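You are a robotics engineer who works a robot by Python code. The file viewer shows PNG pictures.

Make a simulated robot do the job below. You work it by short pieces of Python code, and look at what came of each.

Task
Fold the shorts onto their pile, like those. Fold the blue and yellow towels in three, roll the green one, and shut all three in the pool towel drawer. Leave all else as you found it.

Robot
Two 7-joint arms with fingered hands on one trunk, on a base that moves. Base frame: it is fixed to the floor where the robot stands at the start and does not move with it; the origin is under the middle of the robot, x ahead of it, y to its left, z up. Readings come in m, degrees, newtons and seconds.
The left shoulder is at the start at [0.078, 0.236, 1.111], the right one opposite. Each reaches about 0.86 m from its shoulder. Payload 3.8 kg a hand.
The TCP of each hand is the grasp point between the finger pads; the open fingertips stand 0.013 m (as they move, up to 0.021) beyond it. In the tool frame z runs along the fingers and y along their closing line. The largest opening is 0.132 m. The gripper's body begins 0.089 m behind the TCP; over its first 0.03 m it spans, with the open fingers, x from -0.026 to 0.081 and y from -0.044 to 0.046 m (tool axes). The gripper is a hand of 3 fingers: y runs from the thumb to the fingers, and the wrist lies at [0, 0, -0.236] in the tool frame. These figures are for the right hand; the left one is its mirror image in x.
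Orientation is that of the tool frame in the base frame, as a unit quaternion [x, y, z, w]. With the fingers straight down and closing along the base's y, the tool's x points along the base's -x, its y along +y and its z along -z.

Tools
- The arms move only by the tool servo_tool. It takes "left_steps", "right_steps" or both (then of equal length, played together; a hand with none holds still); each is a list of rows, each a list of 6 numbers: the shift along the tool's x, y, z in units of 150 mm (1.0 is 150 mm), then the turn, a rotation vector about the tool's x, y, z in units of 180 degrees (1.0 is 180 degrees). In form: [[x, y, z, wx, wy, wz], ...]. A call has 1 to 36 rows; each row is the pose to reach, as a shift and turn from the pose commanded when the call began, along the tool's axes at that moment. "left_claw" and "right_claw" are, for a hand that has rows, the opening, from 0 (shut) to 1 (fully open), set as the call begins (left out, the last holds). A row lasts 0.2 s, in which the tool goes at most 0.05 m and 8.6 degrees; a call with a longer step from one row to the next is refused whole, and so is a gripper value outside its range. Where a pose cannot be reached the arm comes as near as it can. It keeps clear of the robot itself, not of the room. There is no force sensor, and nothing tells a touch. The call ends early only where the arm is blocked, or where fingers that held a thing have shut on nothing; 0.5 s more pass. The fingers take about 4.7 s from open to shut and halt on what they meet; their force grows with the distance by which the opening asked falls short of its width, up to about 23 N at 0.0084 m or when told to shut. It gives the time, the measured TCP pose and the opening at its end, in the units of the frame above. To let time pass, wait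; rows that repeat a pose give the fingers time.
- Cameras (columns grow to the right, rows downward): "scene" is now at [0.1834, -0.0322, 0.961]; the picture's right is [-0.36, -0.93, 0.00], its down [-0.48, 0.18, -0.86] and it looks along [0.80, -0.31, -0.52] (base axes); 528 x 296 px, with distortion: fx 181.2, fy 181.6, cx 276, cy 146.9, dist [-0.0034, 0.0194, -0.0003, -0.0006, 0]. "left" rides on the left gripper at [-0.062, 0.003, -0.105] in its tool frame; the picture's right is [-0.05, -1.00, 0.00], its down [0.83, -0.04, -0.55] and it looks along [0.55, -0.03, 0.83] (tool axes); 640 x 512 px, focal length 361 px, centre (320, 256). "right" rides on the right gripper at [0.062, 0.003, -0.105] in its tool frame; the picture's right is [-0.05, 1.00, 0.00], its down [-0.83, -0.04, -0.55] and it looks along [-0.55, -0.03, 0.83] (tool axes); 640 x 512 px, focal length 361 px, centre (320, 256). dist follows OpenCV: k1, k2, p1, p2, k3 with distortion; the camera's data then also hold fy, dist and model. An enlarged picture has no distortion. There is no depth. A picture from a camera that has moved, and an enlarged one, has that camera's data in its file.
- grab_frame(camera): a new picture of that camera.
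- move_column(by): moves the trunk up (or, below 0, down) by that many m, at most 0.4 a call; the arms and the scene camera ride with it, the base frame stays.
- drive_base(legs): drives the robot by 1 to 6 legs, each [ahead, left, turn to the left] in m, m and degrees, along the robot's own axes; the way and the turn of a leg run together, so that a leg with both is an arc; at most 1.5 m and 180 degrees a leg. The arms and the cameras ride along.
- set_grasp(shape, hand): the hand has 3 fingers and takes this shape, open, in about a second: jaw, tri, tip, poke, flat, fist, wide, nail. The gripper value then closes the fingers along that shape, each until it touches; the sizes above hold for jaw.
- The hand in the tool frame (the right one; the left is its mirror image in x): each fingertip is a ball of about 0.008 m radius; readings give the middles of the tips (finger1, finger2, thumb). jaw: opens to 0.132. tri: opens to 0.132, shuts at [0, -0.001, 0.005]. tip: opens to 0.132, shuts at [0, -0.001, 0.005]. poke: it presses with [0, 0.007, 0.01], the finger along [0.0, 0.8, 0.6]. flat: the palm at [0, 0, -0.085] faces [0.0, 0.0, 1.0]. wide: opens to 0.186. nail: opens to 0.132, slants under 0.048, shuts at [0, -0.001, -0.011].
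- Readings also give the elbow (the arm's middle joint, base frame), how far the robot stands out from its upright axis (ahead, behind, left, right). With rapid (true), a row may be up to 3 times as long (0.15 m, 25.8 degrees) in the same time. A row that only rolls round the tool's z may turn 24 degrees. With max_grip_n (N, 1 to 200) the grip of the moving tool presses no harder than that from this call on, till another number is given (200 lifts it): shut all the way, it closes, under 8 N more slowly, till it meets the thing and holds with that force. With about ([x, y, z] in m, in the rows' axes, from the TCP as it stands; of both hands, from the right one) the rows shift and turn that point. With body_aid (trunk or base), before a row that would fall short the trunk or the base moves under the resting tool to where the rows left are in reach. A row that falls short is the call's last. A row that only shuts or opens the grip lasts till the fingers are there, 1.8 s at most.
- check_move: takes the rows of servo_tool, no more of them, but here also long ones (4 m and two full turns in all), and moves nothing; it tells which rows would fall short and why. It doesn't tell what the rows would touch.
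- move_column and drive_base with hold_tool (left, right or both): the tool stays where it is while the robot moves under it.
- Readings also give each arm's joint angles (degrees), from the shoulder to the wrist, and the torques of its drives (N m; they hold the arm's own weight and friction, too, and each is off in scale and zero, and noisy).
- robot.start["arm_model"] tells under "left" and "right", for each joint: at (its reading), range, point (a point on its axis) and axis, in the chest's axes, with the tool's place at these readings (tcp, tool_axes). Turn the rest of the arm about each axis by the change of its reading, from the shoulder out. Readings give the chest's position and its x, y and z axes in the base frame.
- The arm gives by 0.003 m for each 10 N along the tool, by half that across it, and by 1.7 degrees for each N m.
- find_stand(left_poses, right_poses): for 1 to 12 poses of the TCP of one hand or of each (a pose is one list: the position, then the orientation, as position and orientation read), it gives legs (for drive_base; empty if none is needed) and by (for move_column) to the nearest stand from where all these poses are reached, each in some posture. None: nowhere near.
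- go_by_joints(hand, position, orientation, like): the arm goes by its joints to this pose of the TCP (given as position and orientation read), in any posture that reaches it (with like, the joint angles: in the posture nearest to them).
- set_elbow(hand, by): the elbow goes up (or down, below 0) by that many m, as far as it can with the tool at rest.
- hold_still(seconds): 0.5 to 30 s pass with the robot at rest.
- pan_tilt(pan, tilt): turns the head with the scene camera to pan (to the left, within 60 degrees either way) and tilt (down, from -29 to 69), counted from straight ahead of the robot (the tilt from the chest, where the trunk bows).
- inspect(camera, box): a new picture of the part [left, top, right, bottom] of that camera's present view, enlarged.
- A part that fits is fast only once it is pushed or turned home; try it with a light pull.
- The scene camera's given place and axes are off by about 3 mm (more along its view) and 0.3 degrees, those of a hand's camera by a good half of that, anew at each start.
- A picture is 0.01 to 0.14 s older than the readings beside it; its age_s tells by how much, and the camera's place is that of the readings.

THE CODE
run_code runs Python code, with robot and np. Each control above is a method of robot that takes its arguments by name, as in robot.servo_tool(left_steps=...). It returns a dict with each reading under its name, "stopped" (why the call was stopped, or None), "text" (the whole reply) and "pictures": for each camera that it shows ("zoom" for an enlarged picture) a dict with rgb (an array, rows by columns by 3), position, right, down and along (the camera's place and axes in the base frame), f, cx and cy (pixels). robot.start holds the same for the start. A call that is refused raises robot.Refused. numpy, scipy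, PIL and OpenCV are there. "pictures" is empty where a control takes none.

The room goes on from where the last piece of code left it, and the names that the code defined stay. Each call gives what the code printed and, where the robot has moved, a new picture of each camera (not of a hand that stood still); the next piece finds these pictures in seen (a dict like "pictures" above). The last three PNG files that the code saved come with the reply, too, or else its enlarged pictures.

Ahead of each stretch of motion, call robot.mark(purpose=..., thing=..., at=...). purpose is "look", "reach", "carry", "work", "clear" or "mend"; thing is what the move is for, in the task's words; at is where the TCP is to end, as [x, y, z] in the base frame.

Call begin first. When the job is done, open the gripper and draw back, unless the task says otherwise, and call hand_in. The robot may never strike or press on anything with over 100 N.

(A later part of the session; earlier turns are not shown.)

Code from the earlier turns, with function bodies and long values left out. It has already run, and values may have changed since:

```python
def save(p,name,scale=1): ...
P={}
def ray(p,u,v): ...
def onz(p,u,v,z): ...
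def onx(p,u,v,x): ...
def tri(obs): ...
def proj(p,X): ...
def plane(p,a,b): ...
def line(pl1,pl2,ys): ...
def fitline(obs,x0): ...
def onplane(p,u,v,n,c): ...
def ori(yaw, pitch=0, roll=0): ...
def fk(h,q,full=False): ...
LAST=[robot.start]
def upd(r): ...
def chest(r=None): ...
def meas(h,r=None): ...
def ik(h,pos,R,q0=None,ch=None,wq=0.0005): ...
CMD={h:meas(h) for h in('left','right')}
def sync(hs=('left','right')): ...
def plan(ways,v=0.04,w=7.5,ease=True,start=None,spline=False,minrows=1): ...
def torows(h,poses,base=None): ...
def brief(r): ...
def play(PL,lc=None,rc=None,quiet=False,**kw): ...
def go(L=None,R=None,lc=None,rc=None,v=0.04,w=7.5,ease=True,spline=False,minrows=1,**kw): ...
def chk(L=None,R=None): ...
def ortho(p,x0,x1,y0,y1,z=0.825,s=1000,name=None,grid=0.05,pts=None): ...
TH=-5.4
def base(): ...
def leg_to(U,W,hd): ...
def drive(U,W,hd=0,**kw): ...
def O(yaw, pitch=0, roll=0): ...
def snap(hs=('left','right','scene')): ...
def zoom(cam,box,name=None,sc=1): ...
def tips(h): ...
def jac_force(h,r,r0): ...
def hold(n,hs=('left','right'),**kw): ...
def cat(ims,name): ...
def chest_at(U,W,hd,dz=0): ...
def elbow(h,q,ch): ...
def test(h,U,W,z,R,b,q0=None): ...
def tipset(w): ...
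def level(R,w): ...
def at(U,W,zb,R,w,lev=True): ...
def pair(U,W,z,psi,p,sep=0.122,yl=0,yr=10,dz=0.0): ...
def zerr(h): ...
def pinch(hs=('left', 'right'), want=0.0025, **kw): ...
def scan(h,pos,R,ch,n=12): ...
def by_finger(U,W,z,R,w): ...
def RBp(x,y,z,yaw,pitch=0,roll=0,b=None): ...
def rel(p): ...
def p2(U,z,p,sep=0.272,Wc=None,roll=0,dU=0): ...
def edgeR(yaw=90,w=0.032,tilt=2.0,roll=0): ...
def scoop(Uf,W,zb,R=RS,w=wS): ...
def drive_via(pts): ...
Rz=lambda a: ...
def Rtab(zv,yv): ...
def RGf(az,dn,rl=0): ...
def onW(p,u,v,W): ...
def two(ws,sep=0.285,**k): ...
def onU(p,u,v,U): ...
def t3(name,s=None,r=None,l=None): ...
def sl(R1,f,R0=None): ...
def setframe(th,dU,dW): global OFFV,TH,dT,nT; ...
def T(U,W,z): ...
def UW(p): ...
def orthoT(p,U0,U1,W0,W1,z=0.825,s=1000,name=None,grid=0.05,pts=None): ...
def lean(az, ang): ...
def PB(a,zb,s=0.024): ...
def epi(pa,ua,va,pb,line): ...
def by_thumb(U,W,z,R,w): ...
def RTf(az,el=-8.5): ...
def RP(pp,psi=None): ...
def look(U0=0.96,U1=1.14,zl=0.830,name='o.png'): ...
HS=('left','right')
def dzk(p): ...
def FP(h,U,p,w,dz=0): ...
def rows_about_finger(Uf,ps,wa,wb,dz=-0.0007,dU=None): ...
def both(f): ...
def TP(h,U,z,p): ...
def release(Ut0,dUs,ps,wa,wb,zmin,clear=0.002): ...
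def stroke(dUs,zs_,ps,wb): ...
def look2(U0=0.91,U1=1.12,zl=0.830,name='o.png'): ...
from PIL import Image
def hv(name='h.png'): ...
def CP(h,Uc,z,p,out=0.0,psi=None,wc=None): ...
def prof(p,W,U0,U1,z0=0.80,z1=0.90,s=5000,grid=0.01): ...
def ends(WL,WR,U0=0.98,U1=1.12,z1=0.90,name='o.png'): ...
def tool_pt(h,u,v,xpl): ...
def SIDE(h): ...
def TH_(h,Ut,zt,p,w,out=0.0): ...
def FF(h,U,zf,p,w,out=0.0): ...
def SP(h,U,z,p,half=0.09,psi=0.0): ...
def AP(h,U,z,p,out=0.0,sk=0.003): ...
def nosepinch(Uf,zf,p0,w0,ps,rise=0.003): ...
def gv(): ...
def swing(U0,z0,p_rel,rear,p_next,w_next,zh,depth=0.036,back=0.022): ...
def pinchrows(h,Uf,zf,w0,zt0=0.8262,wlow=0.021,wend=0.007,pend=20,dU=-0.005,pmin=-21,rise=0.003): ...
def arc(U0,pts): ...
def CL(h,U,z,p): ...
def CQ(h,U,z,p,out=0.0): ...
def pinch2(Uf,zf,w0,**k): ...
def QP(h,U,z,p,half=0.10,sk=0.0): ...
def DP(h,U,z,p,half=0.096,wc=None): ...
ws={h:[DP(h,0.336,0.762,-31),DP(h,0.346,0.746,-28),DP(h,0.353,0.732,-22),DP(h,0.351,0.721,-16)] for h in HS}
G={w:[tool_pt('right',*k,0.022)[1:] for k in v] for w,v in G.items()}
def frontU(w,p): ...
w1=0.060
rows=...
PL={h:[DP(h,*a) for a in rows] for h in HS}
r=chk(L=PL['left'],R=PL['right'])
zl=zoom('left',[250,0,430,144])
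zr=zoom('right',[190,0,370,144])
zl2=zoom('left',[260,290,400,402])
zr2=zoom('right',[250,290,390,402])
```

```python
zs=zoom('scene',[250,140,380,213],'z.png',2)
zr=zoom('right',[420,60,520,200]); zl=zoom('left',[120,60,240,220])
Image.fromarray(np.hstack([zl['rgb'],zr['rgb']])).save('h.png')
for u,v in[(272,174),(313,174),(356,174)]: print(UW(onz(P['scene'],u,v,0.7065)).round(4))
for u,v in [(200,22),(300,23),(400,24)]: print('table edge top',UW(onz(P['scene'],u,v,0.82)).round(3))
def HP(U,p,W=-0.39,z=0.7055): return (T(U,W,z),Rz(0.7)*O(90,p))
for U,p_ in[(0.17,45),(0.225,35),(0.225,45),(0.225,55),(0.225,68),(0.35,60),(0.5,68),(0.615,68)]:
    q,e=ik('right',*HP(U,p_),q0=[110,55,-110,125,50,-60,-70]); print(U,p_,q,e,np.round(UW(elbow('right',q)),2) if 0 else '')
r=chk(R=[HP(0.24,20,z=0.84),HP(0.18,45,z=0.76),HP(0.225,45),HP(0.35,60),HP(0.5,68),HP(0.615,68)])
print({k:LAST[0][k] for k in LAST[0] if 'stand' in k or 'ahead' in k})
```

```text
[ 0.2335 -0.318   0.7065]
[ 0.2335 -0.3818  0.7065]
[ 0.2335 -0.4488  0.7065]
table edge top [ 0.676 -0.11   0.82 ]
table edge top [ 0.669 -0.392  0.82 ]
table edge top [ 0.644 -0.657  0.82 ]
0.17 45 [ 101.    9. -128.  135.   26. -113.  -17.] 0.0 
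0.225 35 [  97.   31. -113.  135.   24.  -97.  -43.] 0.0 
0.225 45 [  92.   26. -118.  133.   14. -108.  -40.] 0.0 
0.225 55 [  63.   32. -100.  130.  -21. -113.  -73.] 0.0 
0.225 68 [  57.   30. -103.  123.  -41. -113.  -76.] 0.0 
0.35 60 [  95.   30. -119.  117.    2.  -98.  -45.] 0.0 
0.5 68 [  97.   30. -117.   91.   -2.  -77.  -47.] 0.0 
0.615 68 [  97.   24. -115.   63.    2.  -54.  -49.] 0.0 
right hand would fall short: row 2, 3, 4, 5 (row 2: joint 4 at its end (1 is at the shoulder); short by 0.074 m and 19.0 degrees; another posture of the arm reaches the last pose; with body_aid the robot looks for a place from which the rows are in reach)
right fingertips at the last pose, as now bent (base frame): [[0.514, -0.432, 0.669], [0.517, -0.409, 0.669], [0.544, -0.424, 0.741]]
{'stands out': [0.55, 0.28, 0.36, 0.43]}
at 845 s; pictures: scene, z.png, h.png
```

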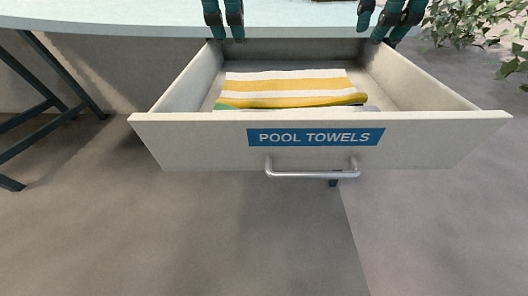

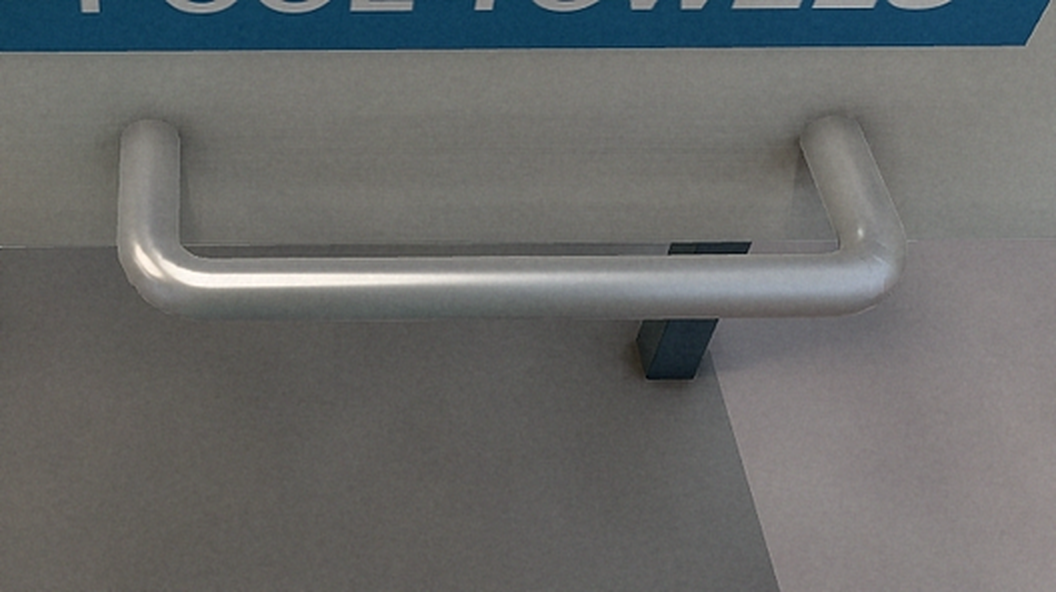

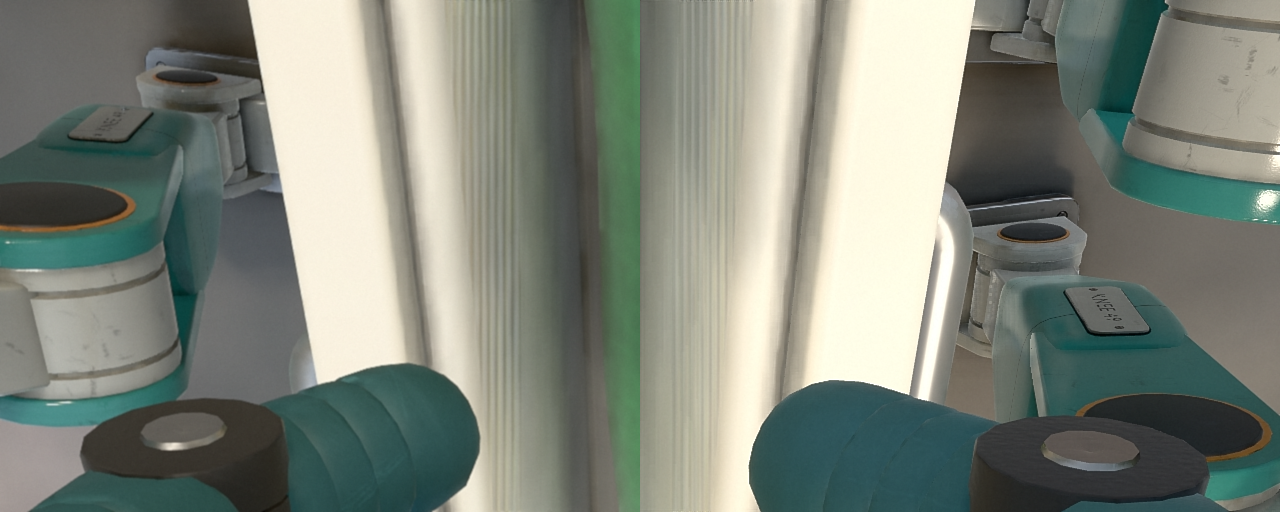

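```python
o1,d1=ray(zs,520/2,288/2); a1=UW(o1); b1=UW(o1+d1)-a1
o2,d2=ray(zr,945-640,290); a2=UW(o2); b2=UW(o2+d2)-a2
t=np.linalg.solve(np.array([[b1[0],-b2[0]],[b1[2],-b2[2]]]),[a2[0]-a1[0],a2[2]-a1[2]]); print('bar',a1+b1*t[0],a2+b2*t[1])
for dl,dw in[(0.08,0),(0.10,0),(0.10,-0.06)]:
    print('---',dl,dw)
    W_=-0.385+dw
    R_=[HP(0.29,20,W_,0.85),HP(0.185+dl,48,W_,0.775),HP(0.195+dl,56,W_,0.731),HP(0.231+dl,56,W_,0.708),HP(0.35+dl,58,W_,0.708),HP(0.48+dl,62,W_,0.708),HP(0.60+dl,64,W_,0.708)]
    r=chk(R=R_)
    q=[136,57,-117,105,117,-63,-120]
    for x in R_:
        q,e=ik('right',*x,q0=q); print(q,e)
```

```text
bar [ 0.2292 -0.3825  0.7083] [ 0.2292 -0.4376  0.7083]
--- 0.08 0
every row is in reach
right fingertips at the last pose, as now bent (base frame): [[0.576, -0.437, 0.672], [0.58, -0.413, 0.672], [0.611, -0.43, 0.742]]
[ 132.   48. -108.  133.   71.  -66.  -63.] 0.0
[ 114.   25. -121.  138.   28. -102.  -29.] 0.0
[ 107.   18. -129.  129.   19. -107.  -25.] 0.0
[ 107.   19. -131.  122.   17.  -99.  -27.] 0.0
[ 112.   24. -131.  106.   15.  -79.  -32.] 0.0
[ 110.   23. -132.   80.   15.  -59.  -38.] 0.0
[ 100.   12. -131.   35.   23.  -32.  -50.] 0.0
--- 0.1 0
right hand would fall short: row 7 (row 7: the arm is stretched; short by 0.004 m and 0.0 degrees; the last pose is in reach with the trunk moved by -0.1 m; with body_aid the robot looks for a place from which the rows are in reach)
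right fingertips at the last pose, as now bent (base frame): [[0.596, -0.44, 0.672], [0.6, -0.416, 0.672], [0.631, -0.433, 0.742]]
[ 132.   48. -108.  133.   71.  -66.  -63.] 0.0
[ 115.   28. -120.  136.   27.  -98.  -32.] 0.0
[ 107.   21. -128.  127.   17. -104.  -28.] 0.0
[ 107.   22. -129.  120.   15.  -96.  -30.] 0.0
[ 110.   26. -129.  103.   15.  -76.  -36.] 0.0
[ 108.   23. -129.   75.   15.  -56.  -41.] 0.0
[  91.    5. -106.   11.   17.  -21.  -73.] 0.0027
--- 0.1 -0.06
every row is in reach
right fingertips at the last pose, as now bent (base frame): [[0.587, -0.499, 0.672], [0.59, -0.475, 0.672], [0.622, -0.492, 0.742]]
[ 129.   60. -110.  139.   67.  -66.  -69.] 0.0
[ 127.   24. -140.  142.   23.  -90.  -13.] 0.0
[ 116.   17. -144.  133.   17. -100.  -10.] 0.0
[ 115.   19. -145.  125.   14.  -92.  -13.] 0.0
[ 118.   25. -145.  107.   12.  -72.  -20.] 0.0
[ 114.   23. -145.   80.   12.  -53.  -24.] 0.0
[ 101.   14. -145.   32.   21.  -24.  -37.] 0.0
at 845 s; pictures: scene
```

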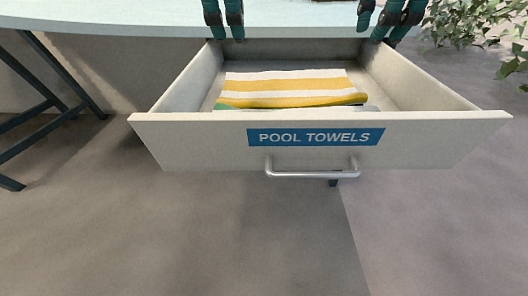

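```python
robot.mark(purpose='reach',thing='pool towel drawer',at=[float(x) for x in HP(0.231,58,-0.385,0.708)[0]])
r=upd(robot.drive_base(legs=[[-0.075,0,0]])); sync(); print(UW(base()[:2]),base()[2]-TH,r['stopped'])
snap(); print([UW(onz(P['scene'],*proj(P['scene'],T(0.229,-0.383,0.708))[0,:2],0.708))])
zs=zoom('scene',[240,100,380,180],'z0.png',2); print(proj(zs,T(0.2292,-0.3825,0.7083))*2)
R_=[HP(0.215,22,-0.43,0.85),HP(0.182,48,-0.395,0.772),HP(0.193,58,-0.385,0.731)]
L_=[(T(0.27,-0.21,0.885),O(90,0)),(T(0.255,-0.15,0.90),O(90,6)),(T(0.25,-0.12,0.905),O(90,10))]
r=chk(L=L_+[L_[-1]]*4,R=R_+[HP(0.231,58,-0.385,0.708),HP(0.35,62,-0.385,0.708),HP(0.48,65,-0.385,0.708),HP(0.608,65,-0.385,0.708)])
if 'every row' in r['text']:
    go(L=L_,R=R_,rc=0.04/0.132,v=0.03,w=7,spline=True)
    hv(); zs=zoom('scene',[240,80,400,190],'z.png',2)
```

```text
[-0.1874 -0.3223] 0.0 None
[array([ 0.229, -0.383,  0.708])]
[[514.48   312.5654   0.6611]]
every row is in reach
left fingertips at the last pose, as now bent (base frame): [[0.172, -0.083, 0.893], [0.168, -0.106, 0.893], [0.245, -0.106, 0.907]]
right fingertips at the last pose, as now bent (base frame): [[0.506, -0.427, 0.671], [0.51, -0.403, 0.671], [0.54, -0.42, 0.742]]
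t 849.0 
 l p[0.2056, -0.1007, 0.9049] err(mm)[ 0.4 -0.5 -0.1] 0.4deg w 0.0603 q[145, 76, -123, 128, -85, 59, 73] elb[0.08 0.16 1.27]
 r p[0.1093, -0.3535, 0.7302] err(mm)[ 0.5  0.  -0.8] 0.1deg w 0.0397 q[122, -2, -141, 128, 34, -99, 0] elb[ 0.08 -0.36  1.09]
 base [-0.2581, -0.2339, -8.7] chest [-0.2281, -0.2402, 1.1021] stopped: None
at 849 s; pictures: scene, right, left, z0.png, h.png, z.png
```

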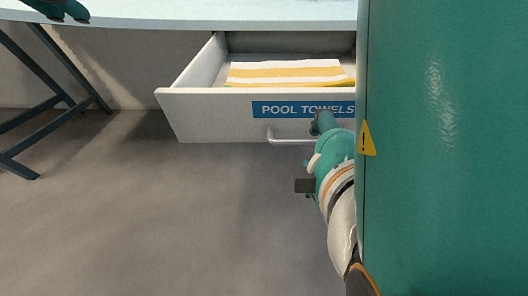

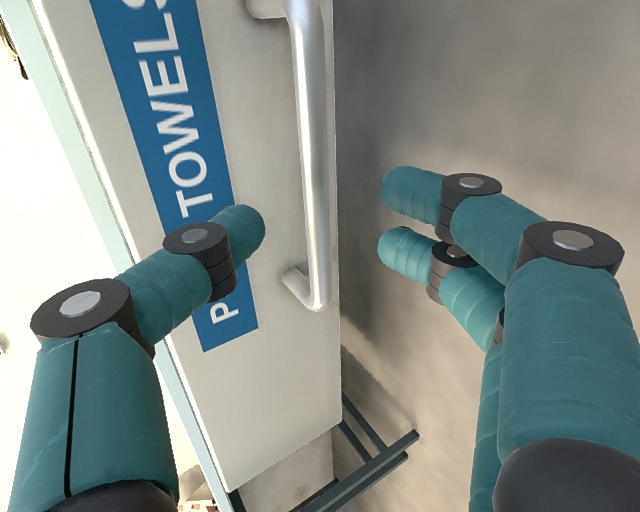

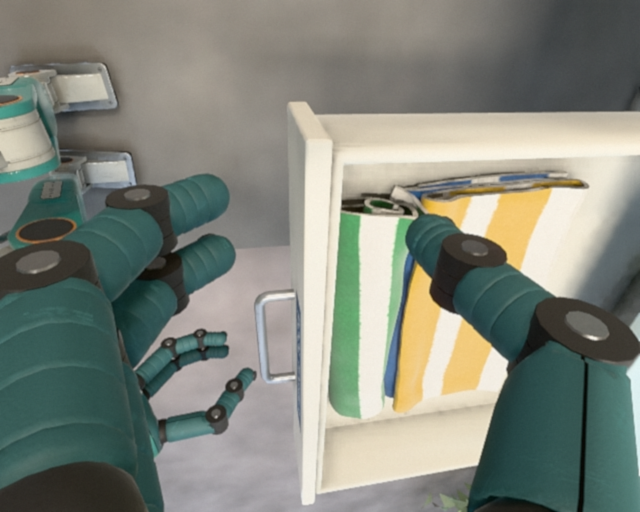

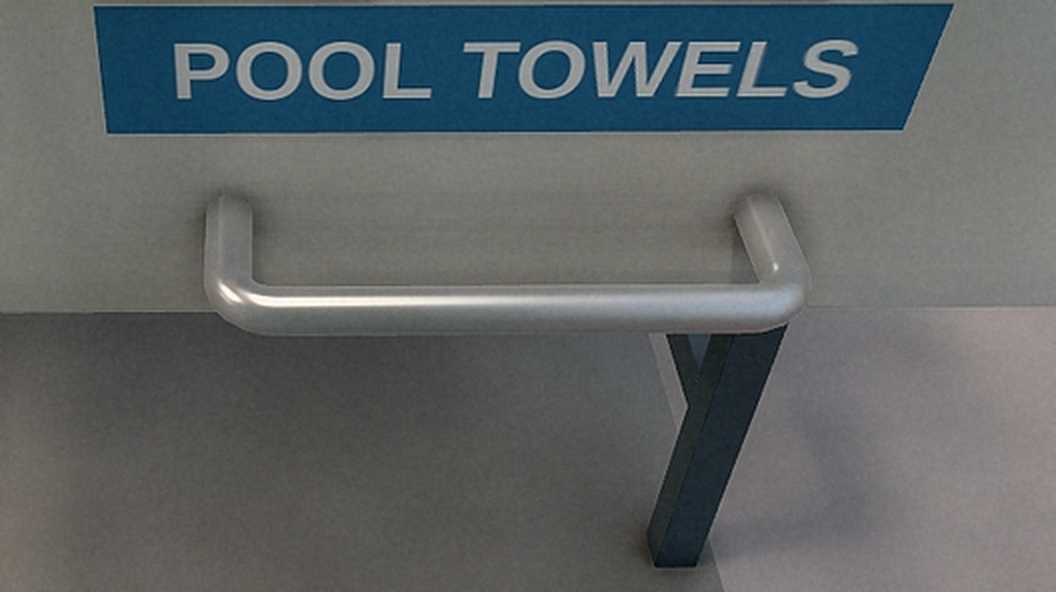

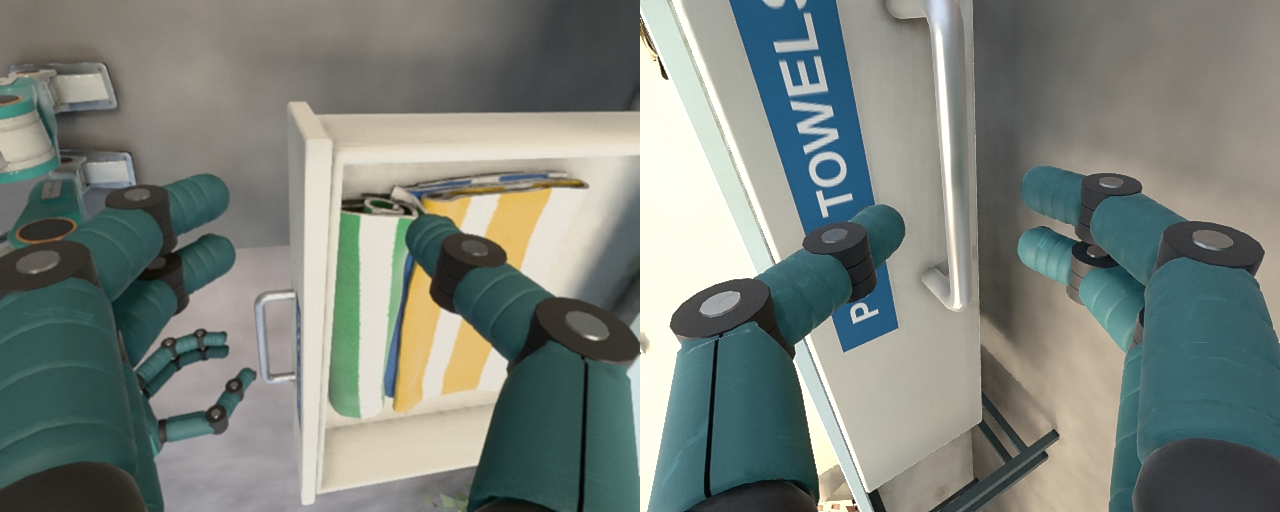

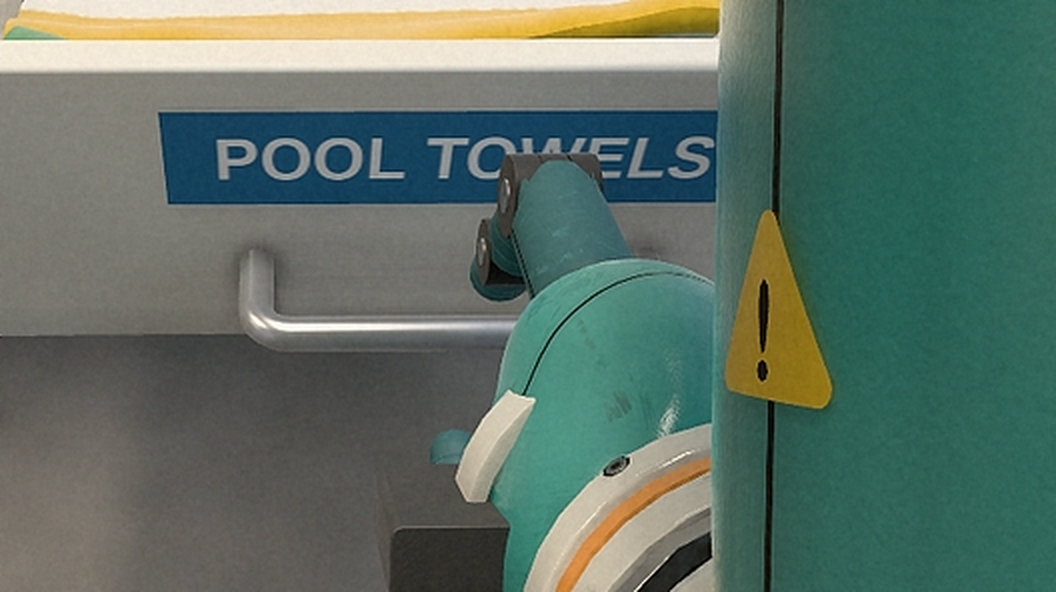

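```python
zoom('left',[325,160,445,256],'z.png',1.6); zoom('left',[380,140,600,260],'z2.png',1.6)
print(proj(P['right'],np.array([T(0.2292,w_,0.7083) for w_ in(-0.33,-0.385,-0.43)])).round(1))
```

```text
[[324.4 285.8   0.2]
 [319.5 187.2   0.2]
 [313.7  72.1   0.1]]
at 849 s; pictures: z.png, z2.png
```

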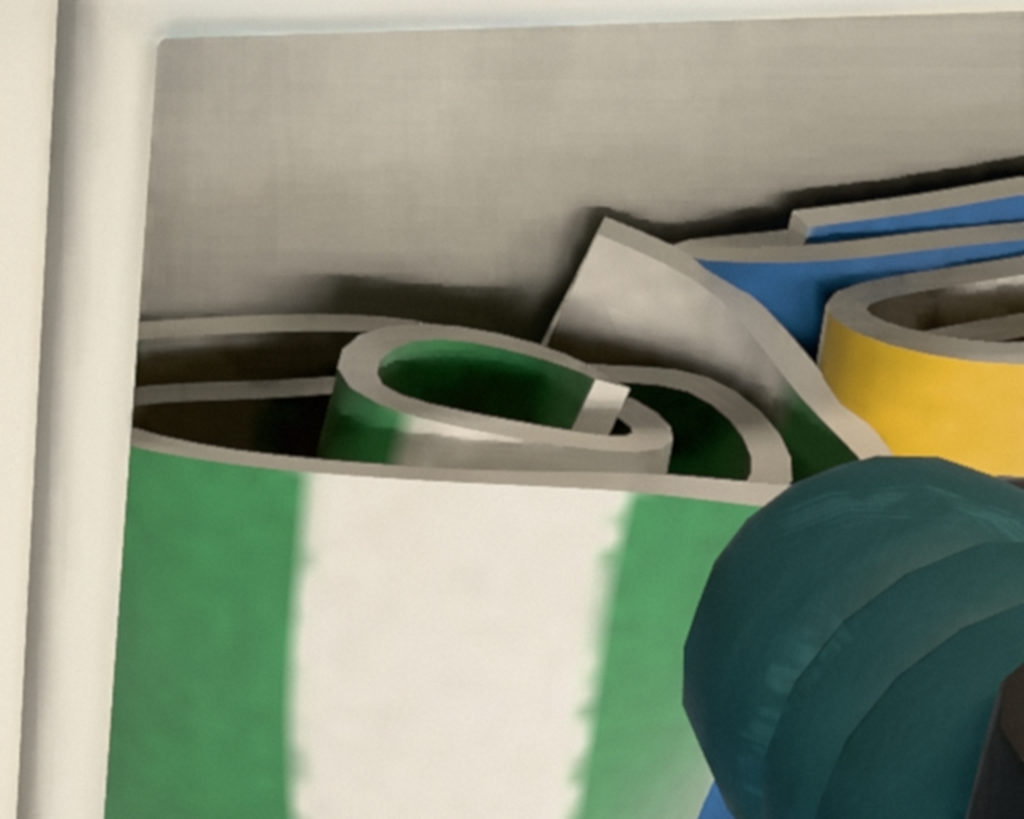

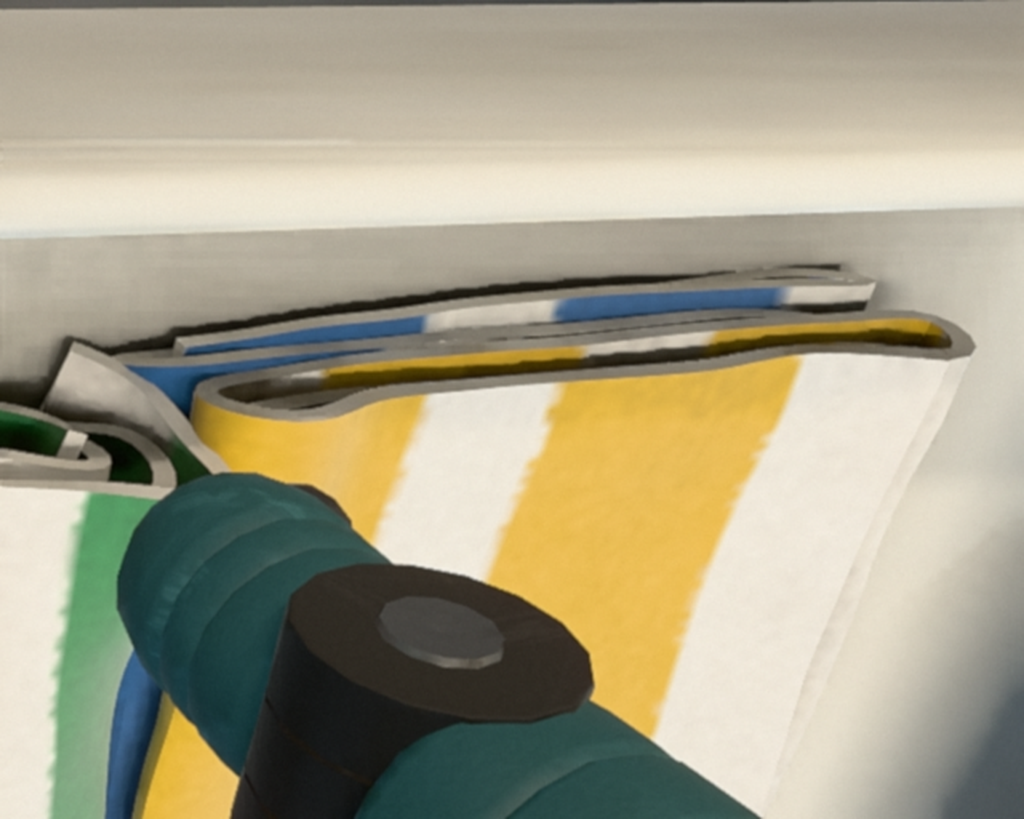

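```python
go(R=HP(0.230,58,-0.385,0.7095),v=0.014,quiet=True)
r=hold(1,hs=('right',),rc=0); print(UW(meas('right')[0]))
if r['right_grip_width']>0.003:
    robot.mark(purpose='work',thing='pool towel drawer',at=[float(x) for x in HP(0.60,65,-0.381,0.7095)[0]])
    Wt=lambda U:-0.385+0.010*(U-0.23)
    R_=[HP(U,p_,Wt(U),0.7095) for U,p_ in[(0.35,62),(0.48,65),(0.585,65)]]
    go(R=R_,v=0.016,spline=True)
    print(UW(meas('right')[0]),UW(CMD['right'][0]))
    hv(); zoom('scene',[180,0,400,124],'z.png',2)
```

```text
t 852.6 
 l p[0.2058, -0.1005, 0.9048] err(mm)[ 0.6 -0.3 -0.2] 0.4deg w 0.0603 q[144, 76, -123, 128, -85, 59, 73] elb[0.08 0.16 1.27]
 r p[0.147, -0.3594, 0.7085] err(mm)[ 1.6 -0.3 -1. ] 0.2deg w 0.0067 q[120, 1, -144, 121, 30, -93, -4] elb[ 0.09 -0.38  1.09]
 base [-0.2581, -0.2339, -8.7] chest [-0.228, -0.2403, 1.1027] stopped: None
[ 0.2317 -0.385   0.7085]
STOPPED stopped in row 24 (right hand): the held thing left the tool; the commanded pose is now the measured one
t 858.6 
 l p[0.2053, -0.1002, 0.9049] err(mm)[ 0.1 -0.  -0.1] 0.3deg w 0.0603 q[145, 76, -123, 128, -84, 59, 73] elb[0.08 0.16 1.27]
 r p[0.4895, -0.4096, 0.7048] err(mm)[-7.3 -0.3 -4.7] 0.7deg w 0.0006 q[100, 18, -122, 49, 14, -42, -51] elb[ 0.09 -0.5   1.01]
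 base [-0.2579, -0.2339, -8.7] chest [-0.2284, -0.2399, 1.1019] stopped: stopped in row 24 (right hand): the held thing left the tool; the commanded pose is now the measured one
t: 858.6
left_position: [0.2053, -0.1002, 0.9049]
left_orientation: [-0.648, 0.757, -0.064, 0.056]
left_grip_width: 0.0603
left_shape: jaw
left_fingertips: [[-0.0119, 0.0379, 0.0051], [0.0122, 0.0382, 0.0039], [0.0002, -0.0388, 0.0037]]
left_joint angles: [144.7, 76.0, -122.6, 128.0, -84.5, 58.9, 73
Traceback (most recent call last):
  File "code272", line 7, in <module>
    go(R=R_,v=0.016,spline=True)
    ~~^^^^^^^^^^^^^^^^^^^^^^^^^^
  File "code10", line 87, in go
    return play(plan(ways,v,w,ease,spline=spline,minrows=minrows),lc,rc,**kw)
  File "code10", line 79, in play
    print('STOPPED',r['stopped']); brief(r); print(r['text'][:300]); sync(list(PL)); raise RuntimeError('stopped')
                                                                                     ^^^^^^^^^^^^^^^^^^^^^^^^^^^^^
RuntimeError: stopped
at 859 s; pictures: scene, right
```

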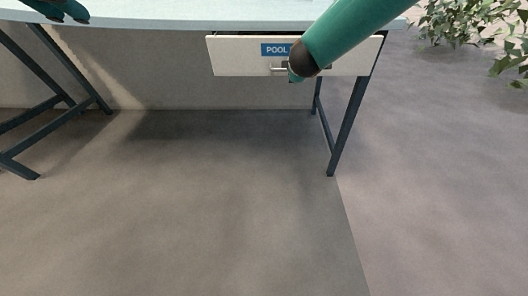

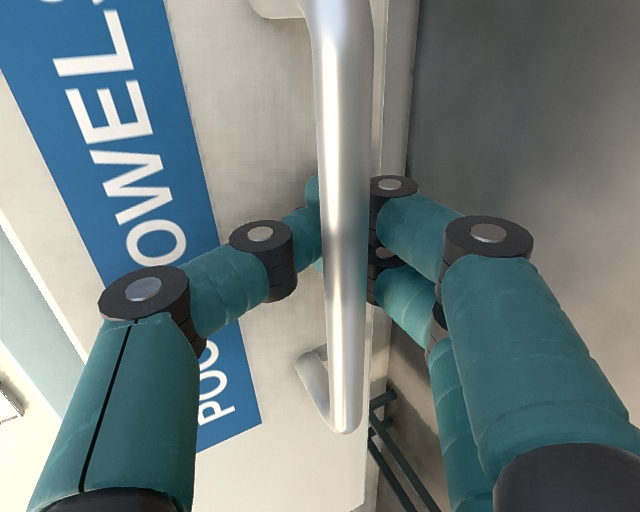

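```python
snap(); print('TCP',UW(meas('right')[0]),tips('right').round(4))
zs=zoom('scene',[190,10,410,134],'z.png',2)
# panel corners: known top z and W
for nm,(u,v) in [('TL',(206,36)),('BL',(214,76)),('TR',(383,35))]:
    print(nm,'by W',onW(P['scene'],u,v,-0.127 if nm!='TR' else -0.638).round(4))
zoom('left',[480,100,640,300],'z2.png',1.5); save(P['left'],'l.png')
```

```text
TCP [ 0.5778 -0.3828  0.7048] [[ 0.5802 -0.3946  0.7003]
 [ 0.5802 -0.3703  0.7008]
 [ 0.5792 -0.3829  0.7089]]
TL by W [ 0.5709 -0.127   0.7944]
BL by W [ 0.555  -0.127   0.6879]
TR by W [ 0.6006 -0.638   0.7889]
at 859 s; pictures: z.png, z2.png, l.png
```

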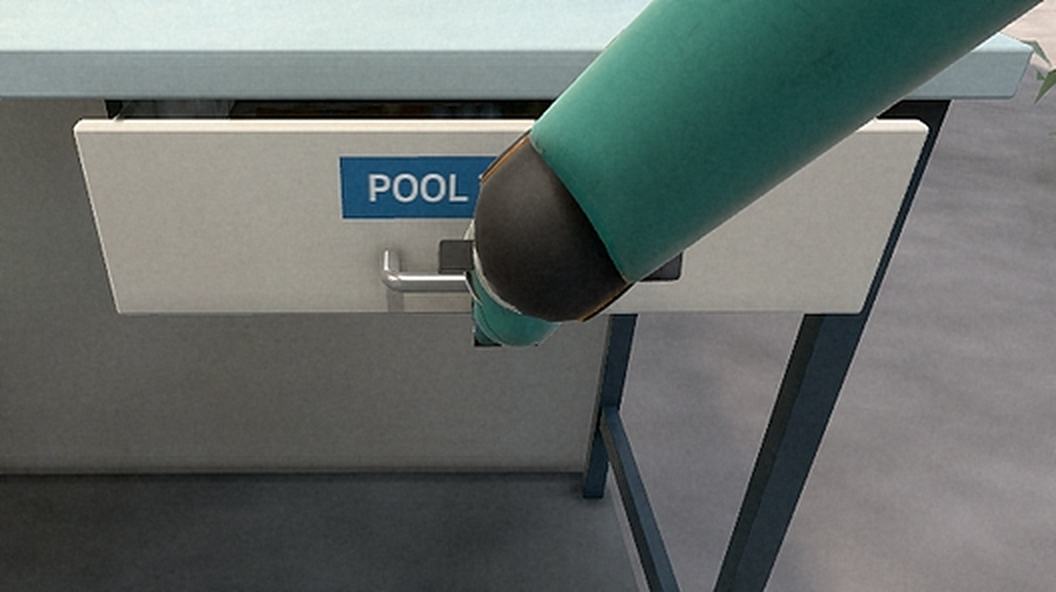

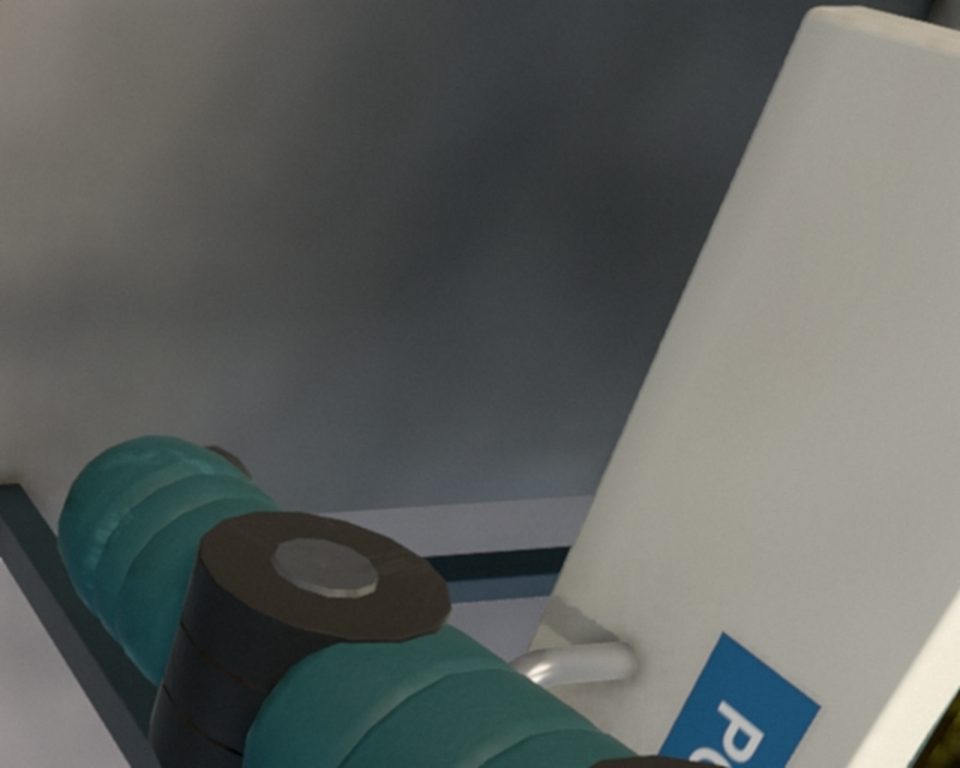

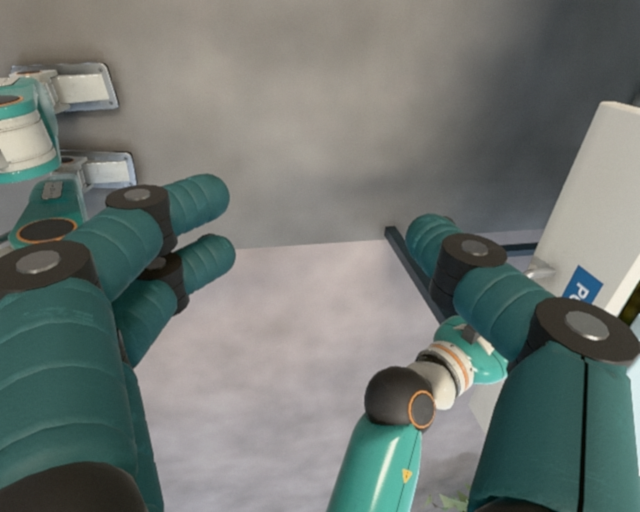

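```python
R_=[HP(0.60,64,-0.3825,0.707),HP(0.622,63,-0.3822,0.708),HP(0.64,63,-0.382,0.708)]
r=chk(R=R_)
if 'every row' in r['text'] or 'row 3' in r['text'].split('(')[0] and 'row 2' not in r['text'].split('(')[0]:
    robot.mark(purpose='work',thing='pool towel drawer',at=[float(x) for x in R_[1][0]])
    go(R=R_[:2],v=0.008,spline=True)
    print(UW(meas('right')[0]),UW(CMD['right'][0]),tips('right').round(4)); print(LAST[0].get('right_joint torques',[k for k in LAST[0] if 'torq' in k]))
    zs=zoom('scene',[190,10,410,134],'z.png',2)
```

```text
right hand would fall short: row 3 (row 3: the arm is stretched; short by 0.02 m and 0.0 degrees; the last pose is in reach with the trunk moved by -0.15 m; with body_aid the robot looks for a place from which the rows are in reach)
right fingertips at the last pose, as now bent (base frame): [[0.553, -0.43, 0.703], [0.556, -0.406, 0.703], [0.554, -0.418, 0.711]]
t 860.5 
 l p[0.2047, -0.1004, 0.9054] err(mm)[-0.5 -0.2  0.4] 0.4deg w 0.0603 q[145, 76, -123, 128, -84, 59, 73] elb[0.08 0.16 1.27]
 r p[0.5294, -0.4156, 0.7051] err(mm)[-3.9  0.  -2.9] 0.1deg w 0.0009 q[93, 6, -120, 15, 28, -22, -69] elb[ 0.07 -0.44  0.96]
 base [-0.2581, -0.2339, -8.7] chest [-0.2292, -0.24, 1.102] stopped: None
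[ 0.6182 -0.3827  0.7051] [ 0.622  -0.3822  0.708 ] [[ 0.6204 -0.3946  0.7003]
 [ 0.6205 -0.3702  0.7011]
 [ 0.6196 -0.3835  0.7082]]
[20.45, 5.96, 1.08, -6.38, -1.4, -0.32, -0.05]
at 861 s; pictures: scene, right, z.png
```

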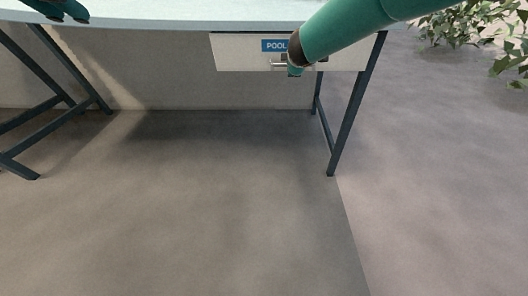

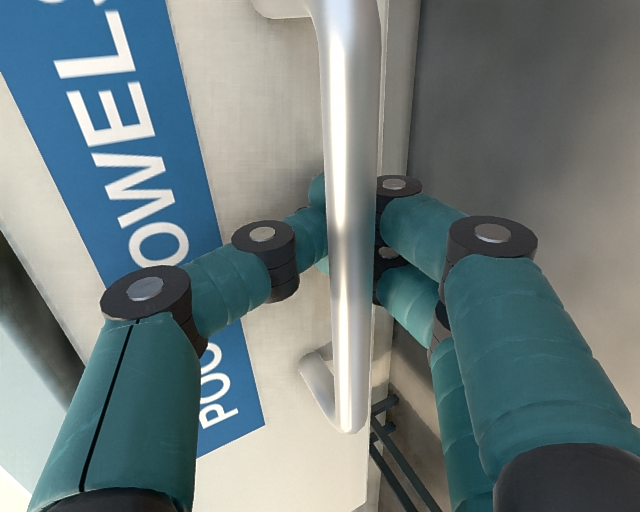

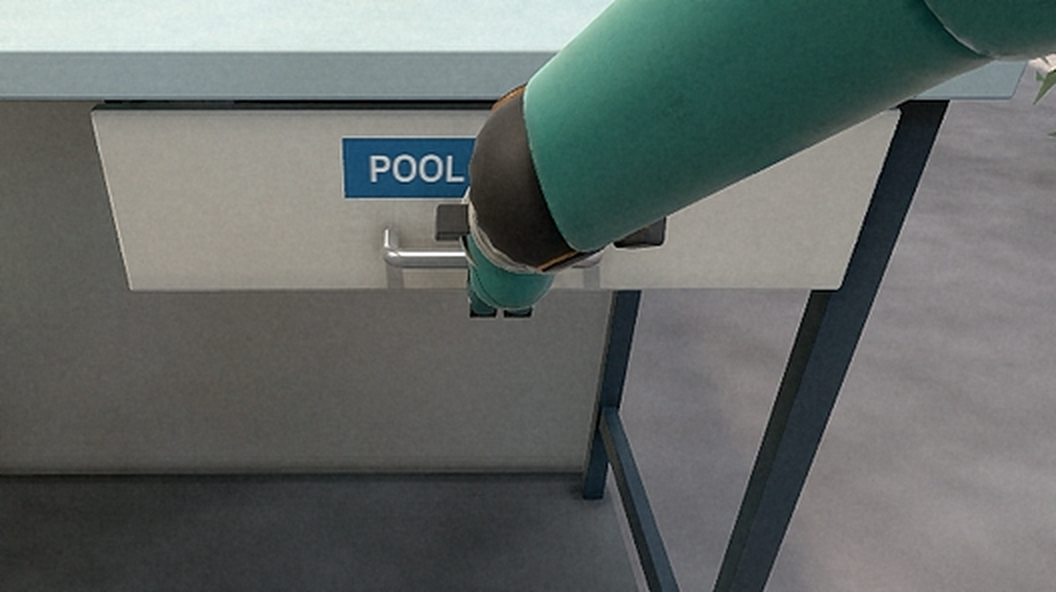

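```python
r=upd(robot.drive_base(legs=[[0.06,0,0]],hold_tool='right')); sync(); brief(r); print(UW(base()[:2]),UW(meas('right')[0]))
U1=UW(meas('right')[0])[0]
go(R=HP(U1+0.014,63,-0.3822,0.708),v=0.005)
print(UW(meas('right')[0]),UW(CMD['right'][0]),tips('right').round(4)); print(LAST[0]['right_joint torques'])
zs=zoom('scene',[180,10,420,145],'z.png',2)
```

```text
t 861.9 
 l p[0.2047, -0.1005, 0.9054] err(mm)[0. 0. 0.] 0.0deg w 0.0603 q[145, 76, -123, 128, -84, 59, 73] elb[0.08 0.16 1.27]
 r p[0.5292, -0.4153, 0.7059] err(mm)[0. 0. 0.] 0.0deg w 0.0000 q[94, 6, -123, 15, 32, -22, -70] elb[ 0.07 -0.44  0.96]
 base [-0.2582, -0.2339, -8.7] chest [-0.2293, -0.2401, 1.1023] stopped: None
[-0.1878 -0.3223] [ 0.6179 -0.3825  0.7059]
t 862.5 
 l p[0.2052, -0.1001, 0.9049] err(mm)[ 0.5  0.4 -0.5] 0.2deg w 0.0603 q[145, 76, -123, 128, -84, 59, 73] elb[0.08 0.16 1.27]
 r p[0.529, -0.4155, 0.7031] err(mm)[-14.1   1.6  -4.9] 0.8deg w 0.0000 q[94, 6, -122, 15, 32, -22, -71] elb[ 0.07 -0.44  0.96]
 base [-0.2581, -0.2339, -8.7] chest [-0.2287, -0.24, 1.1019] stopped: None
[ 0.6178 -0.3827  0.7031] [ 0.6319 -0.3822  0.708 ] [[ 0.6203 -0.3946  0.7   ]
 [ 0.6198 -0.3712  0.7008]
 [ 0.6169 -0.3826  0.7032]]
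[18.57, 6.82, 0.72, -6.4, -0.9, -0.71, -0.11]
at 862 s; pictures: scene, z.png
```

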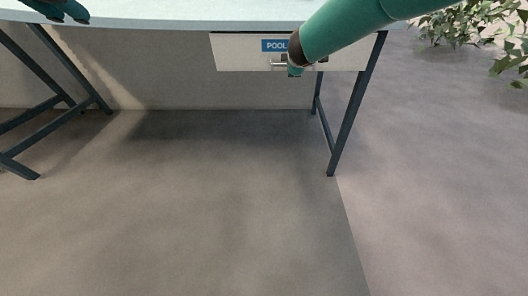

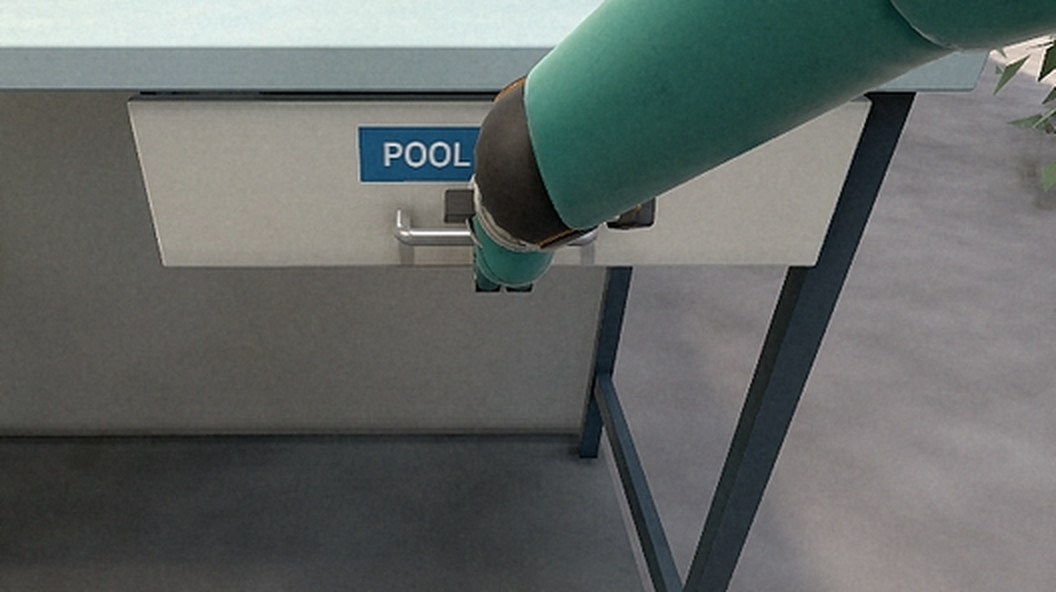

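```python
print(r['text'][:400].split('\n')[0], '|', [l for l in r['text'].split('\n') if 'short' in l or 'hold' in l or 'stay' in l])
sync()
go(R=HP(0.604,63,-0.3825,0.7055),v=0.007,quiet=True); print(LAST[0]['right_joint angles'])
r=upd(robot.drive_base(legs=[[0.06,0,0]],hold_tool='right')); sync(); brief(r); print(UW(base()[:2]),UW(meas('right')[0]))
print([l for l in r['text'].split('\n') if 'short' in l or 'hold' in l or 'stay' in l])
if UW(base()[:2])[0]>-0.16:
    go(R=HP(0.631,63,-0.3822,0.707),v=0.006)
    print(UW(meas('right')[0]),UW(CMD['right'][0]),tips('right').round(4)); print(LAST[0]['right_joint torques'])
zs=zoom('scene',[170,10,440,160],'z.png',2)
```

```text
t: 861.9 | ['cut short: leg 1']
[97.9, 13.6, -120.6, 34.5, 19.1, -32.3, -57.7]
t 865.5 
 l p[0.263, -0.1089, 0.9047] err(mm)[0. 0. 0.] 0.0deg w 0.0603 q[145, 76, -122, 128, -84, 59, 73] elb[0.14 0.15 1.27]
 r p[0.517, -0.4141, 0.7076] err(mm)[0. 0. 0.] 0.0deg w 0.0000 q[102, 23, -120, 62, 12, -49, -50] elb[ 0.15 -0.53  1.02]
 base [-0.2043, -0.2393, -8.8] chest [-0.17, -0.249, 1.1012] stopped: None
[-0.1338 -0.3194] [ 0.6057 -0.3831  0.7076]
[]
t 867.2 
 l p[0.2618, -0.1091, 0.9054] err(mm)[-1.2 -0.2  0.7] 0.2deg w 0.0603 q[145, 76, -122, 128, -84, 59, 73] elb[0.14 0.15 1.27]
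 r p[0.5347, -0.4156, 0.7069] err(mm)[-7.5  1.4 -0.1] 0.3deg w 0.0000 q[101, 20, -120, 54, 14, -44, -53] elb[ 0.15 -0.52  1.02]
 base [-0.2043, -0.2393, -8.8] chest [-0.1718, -0.249, 1.1016] stopped: None
[ 0.6234 -0.3819  0.7069] [ 0.631  -0.3822  0.707 ] [[ 0.6255 -0.3937  0.7026]
 [ 0.6262 -0.3703  0.7027]
 [ 0.6241 -0.3814  0.709 ]]
[18.45, 6.27, 3.91, -5.02, -1.76, -0.49, -0.08]
at 867 s; pictures: scene, right, left, z.png
```

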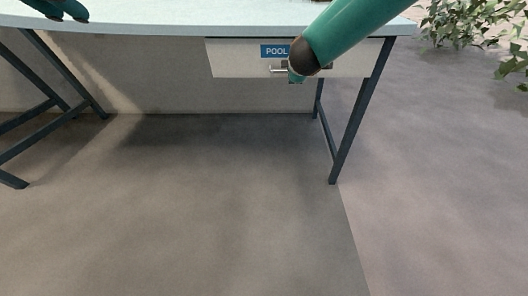

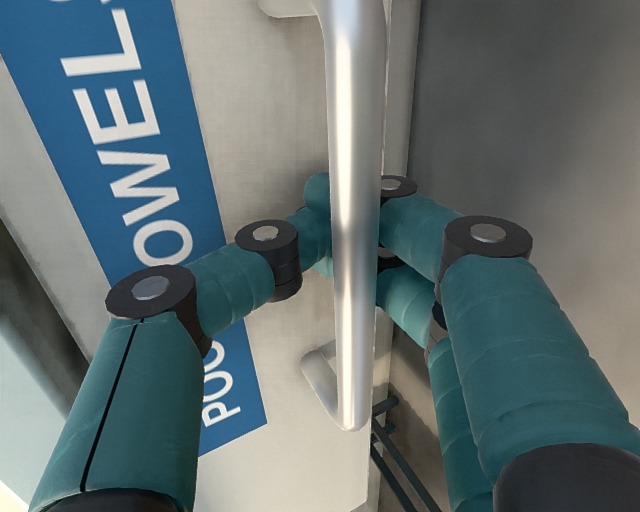

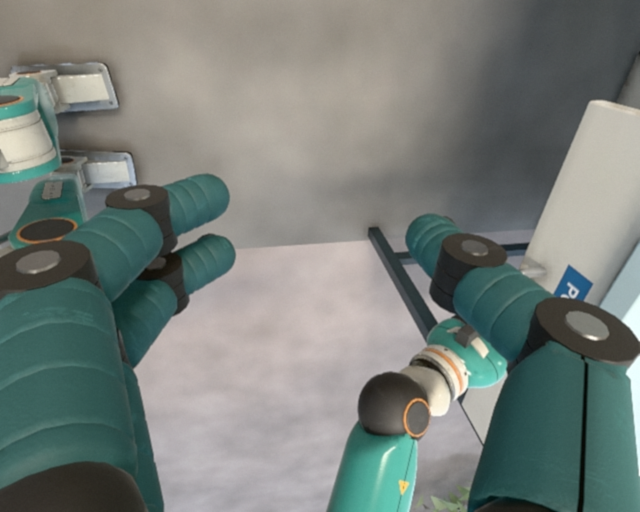

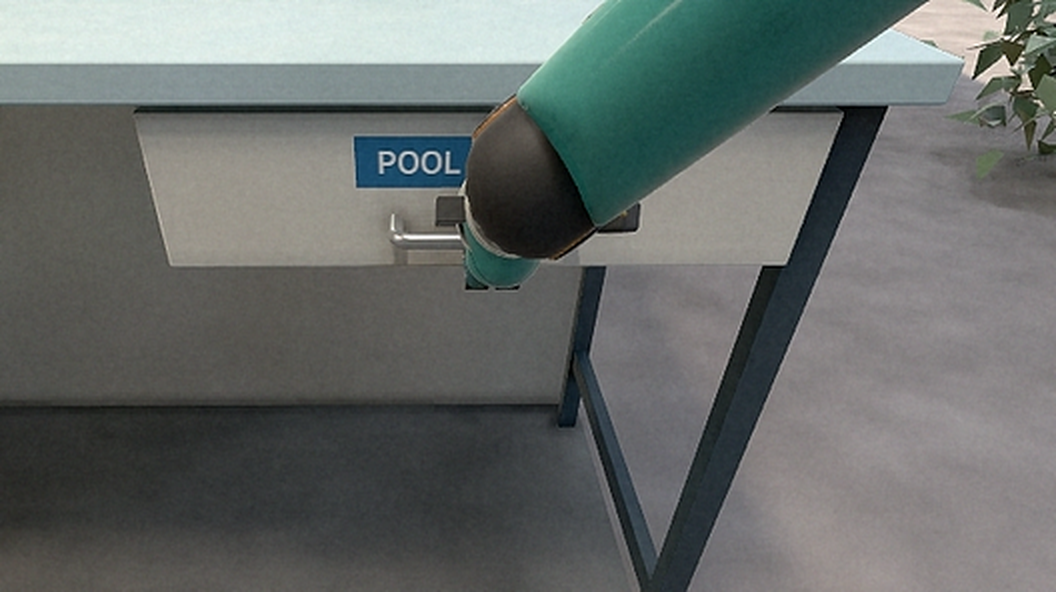

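```python
go(R=HP(0.636,63,-0.3822,0.707),v=0.006)
print(UW(meas('right')[0]),UW(CMD['right'][0]),tips('right').round(4)); print(LAST[0]['right_joint torques'])
zs2=zoom('scene',[170,10,440,160],'z.png',2)
```

```text
t 867.9 
 l p[0.2614, -0.1092, 0.9058] err(mm)[-1.6 -0.3  1.1] 0.2deg w 0.0603 q[145, 76, -122, 128, -84, 59, 73] elb[0.14 0.15 1.27]
 r p[0.5363, -0.416, 0.7041] err(mm)[-10.8   1.8  -2.9] 0.5deg w 0.0000 q[100, 20, -120, 53, 15, -43, -54] elb[ 0.15 -0.51  1.01]
 base [-0.2044, -0.2393, -8.8] chest [-0.1723, -0.249, 1.1015] stopped: None
[ 0.6251 -0.3821  0.7041] [ 0.636  -0.3822  0.707 ] [[ 0.6262 -0.3942  0.7026]
 [ 0.6261 -0.3702  0.7025]
 [ 0.6251 -0.382   0.7048]]
[22.11, 8.77, 4.33, -7.43, -2.6, -0.94, -0.08]
at 868 s; pictures: scene, z.png
```

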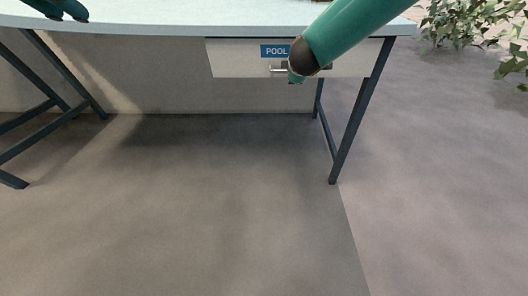

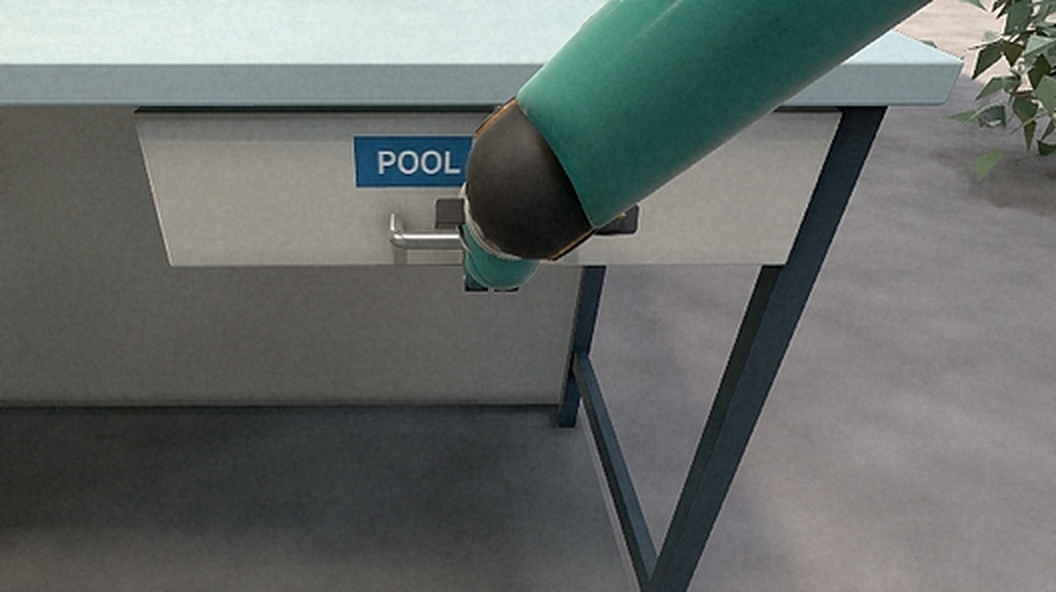

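```python
first=[HP(U,63,-0.3822,0.7075) for U in(0.624,0.616,0.612,0.610,0.609,0.607,0.602,0.590)]
rest=plan({'right':[HP(0.53,60,-0.39,0.715),HP(0.38,35,-0.50,0.80),HP(0.33,18,-0.56,0.87)]},v=0.035,w=6,start={'right':first[-1]},spline=True)['right']
r=chk(R=first+rest)
if 'every row' in r['text']:
    robot.mark(purpose='clear',thing='pool towel drawer',at=[float(x) for x in rest[-1][0]])
    play({'right':first+rest},rc=0.06/0.132)
    snap(); zs3=zoom('scene',[170,10,440,160],'z.png',2)
```

```text
every row is in reach
right fingertips at the last pose, as now bent (base frame): [[0.215, -0.559, 0.867], [0.219, -0.536, 0.867], [0.217, -0.547, 0.87]]
t 872.7 
 l p[0.2633, -0.1088, 0.9048] err(mm)[0.3 0.1 0.1] 0.2deg w 0.0603 q[145, 76, -123, 128, -84, 59, 73] elb[0.14 0.15 1.27]
 r p[0.2173, -0.5471, 0.8693] err(mm)[-0.4  0.1 -0.7] 0.1deg w 0.0597 q[136, 82, -122, 131, 76, -55, -101] elb[-0.01 -0.75  1.24]
 base [-0.2042, -0.2393, -8.8] chest [-0.1703, -0.2488, 1.1023] stopped: None
at 873 s; pictures: scene, right, z.png
```

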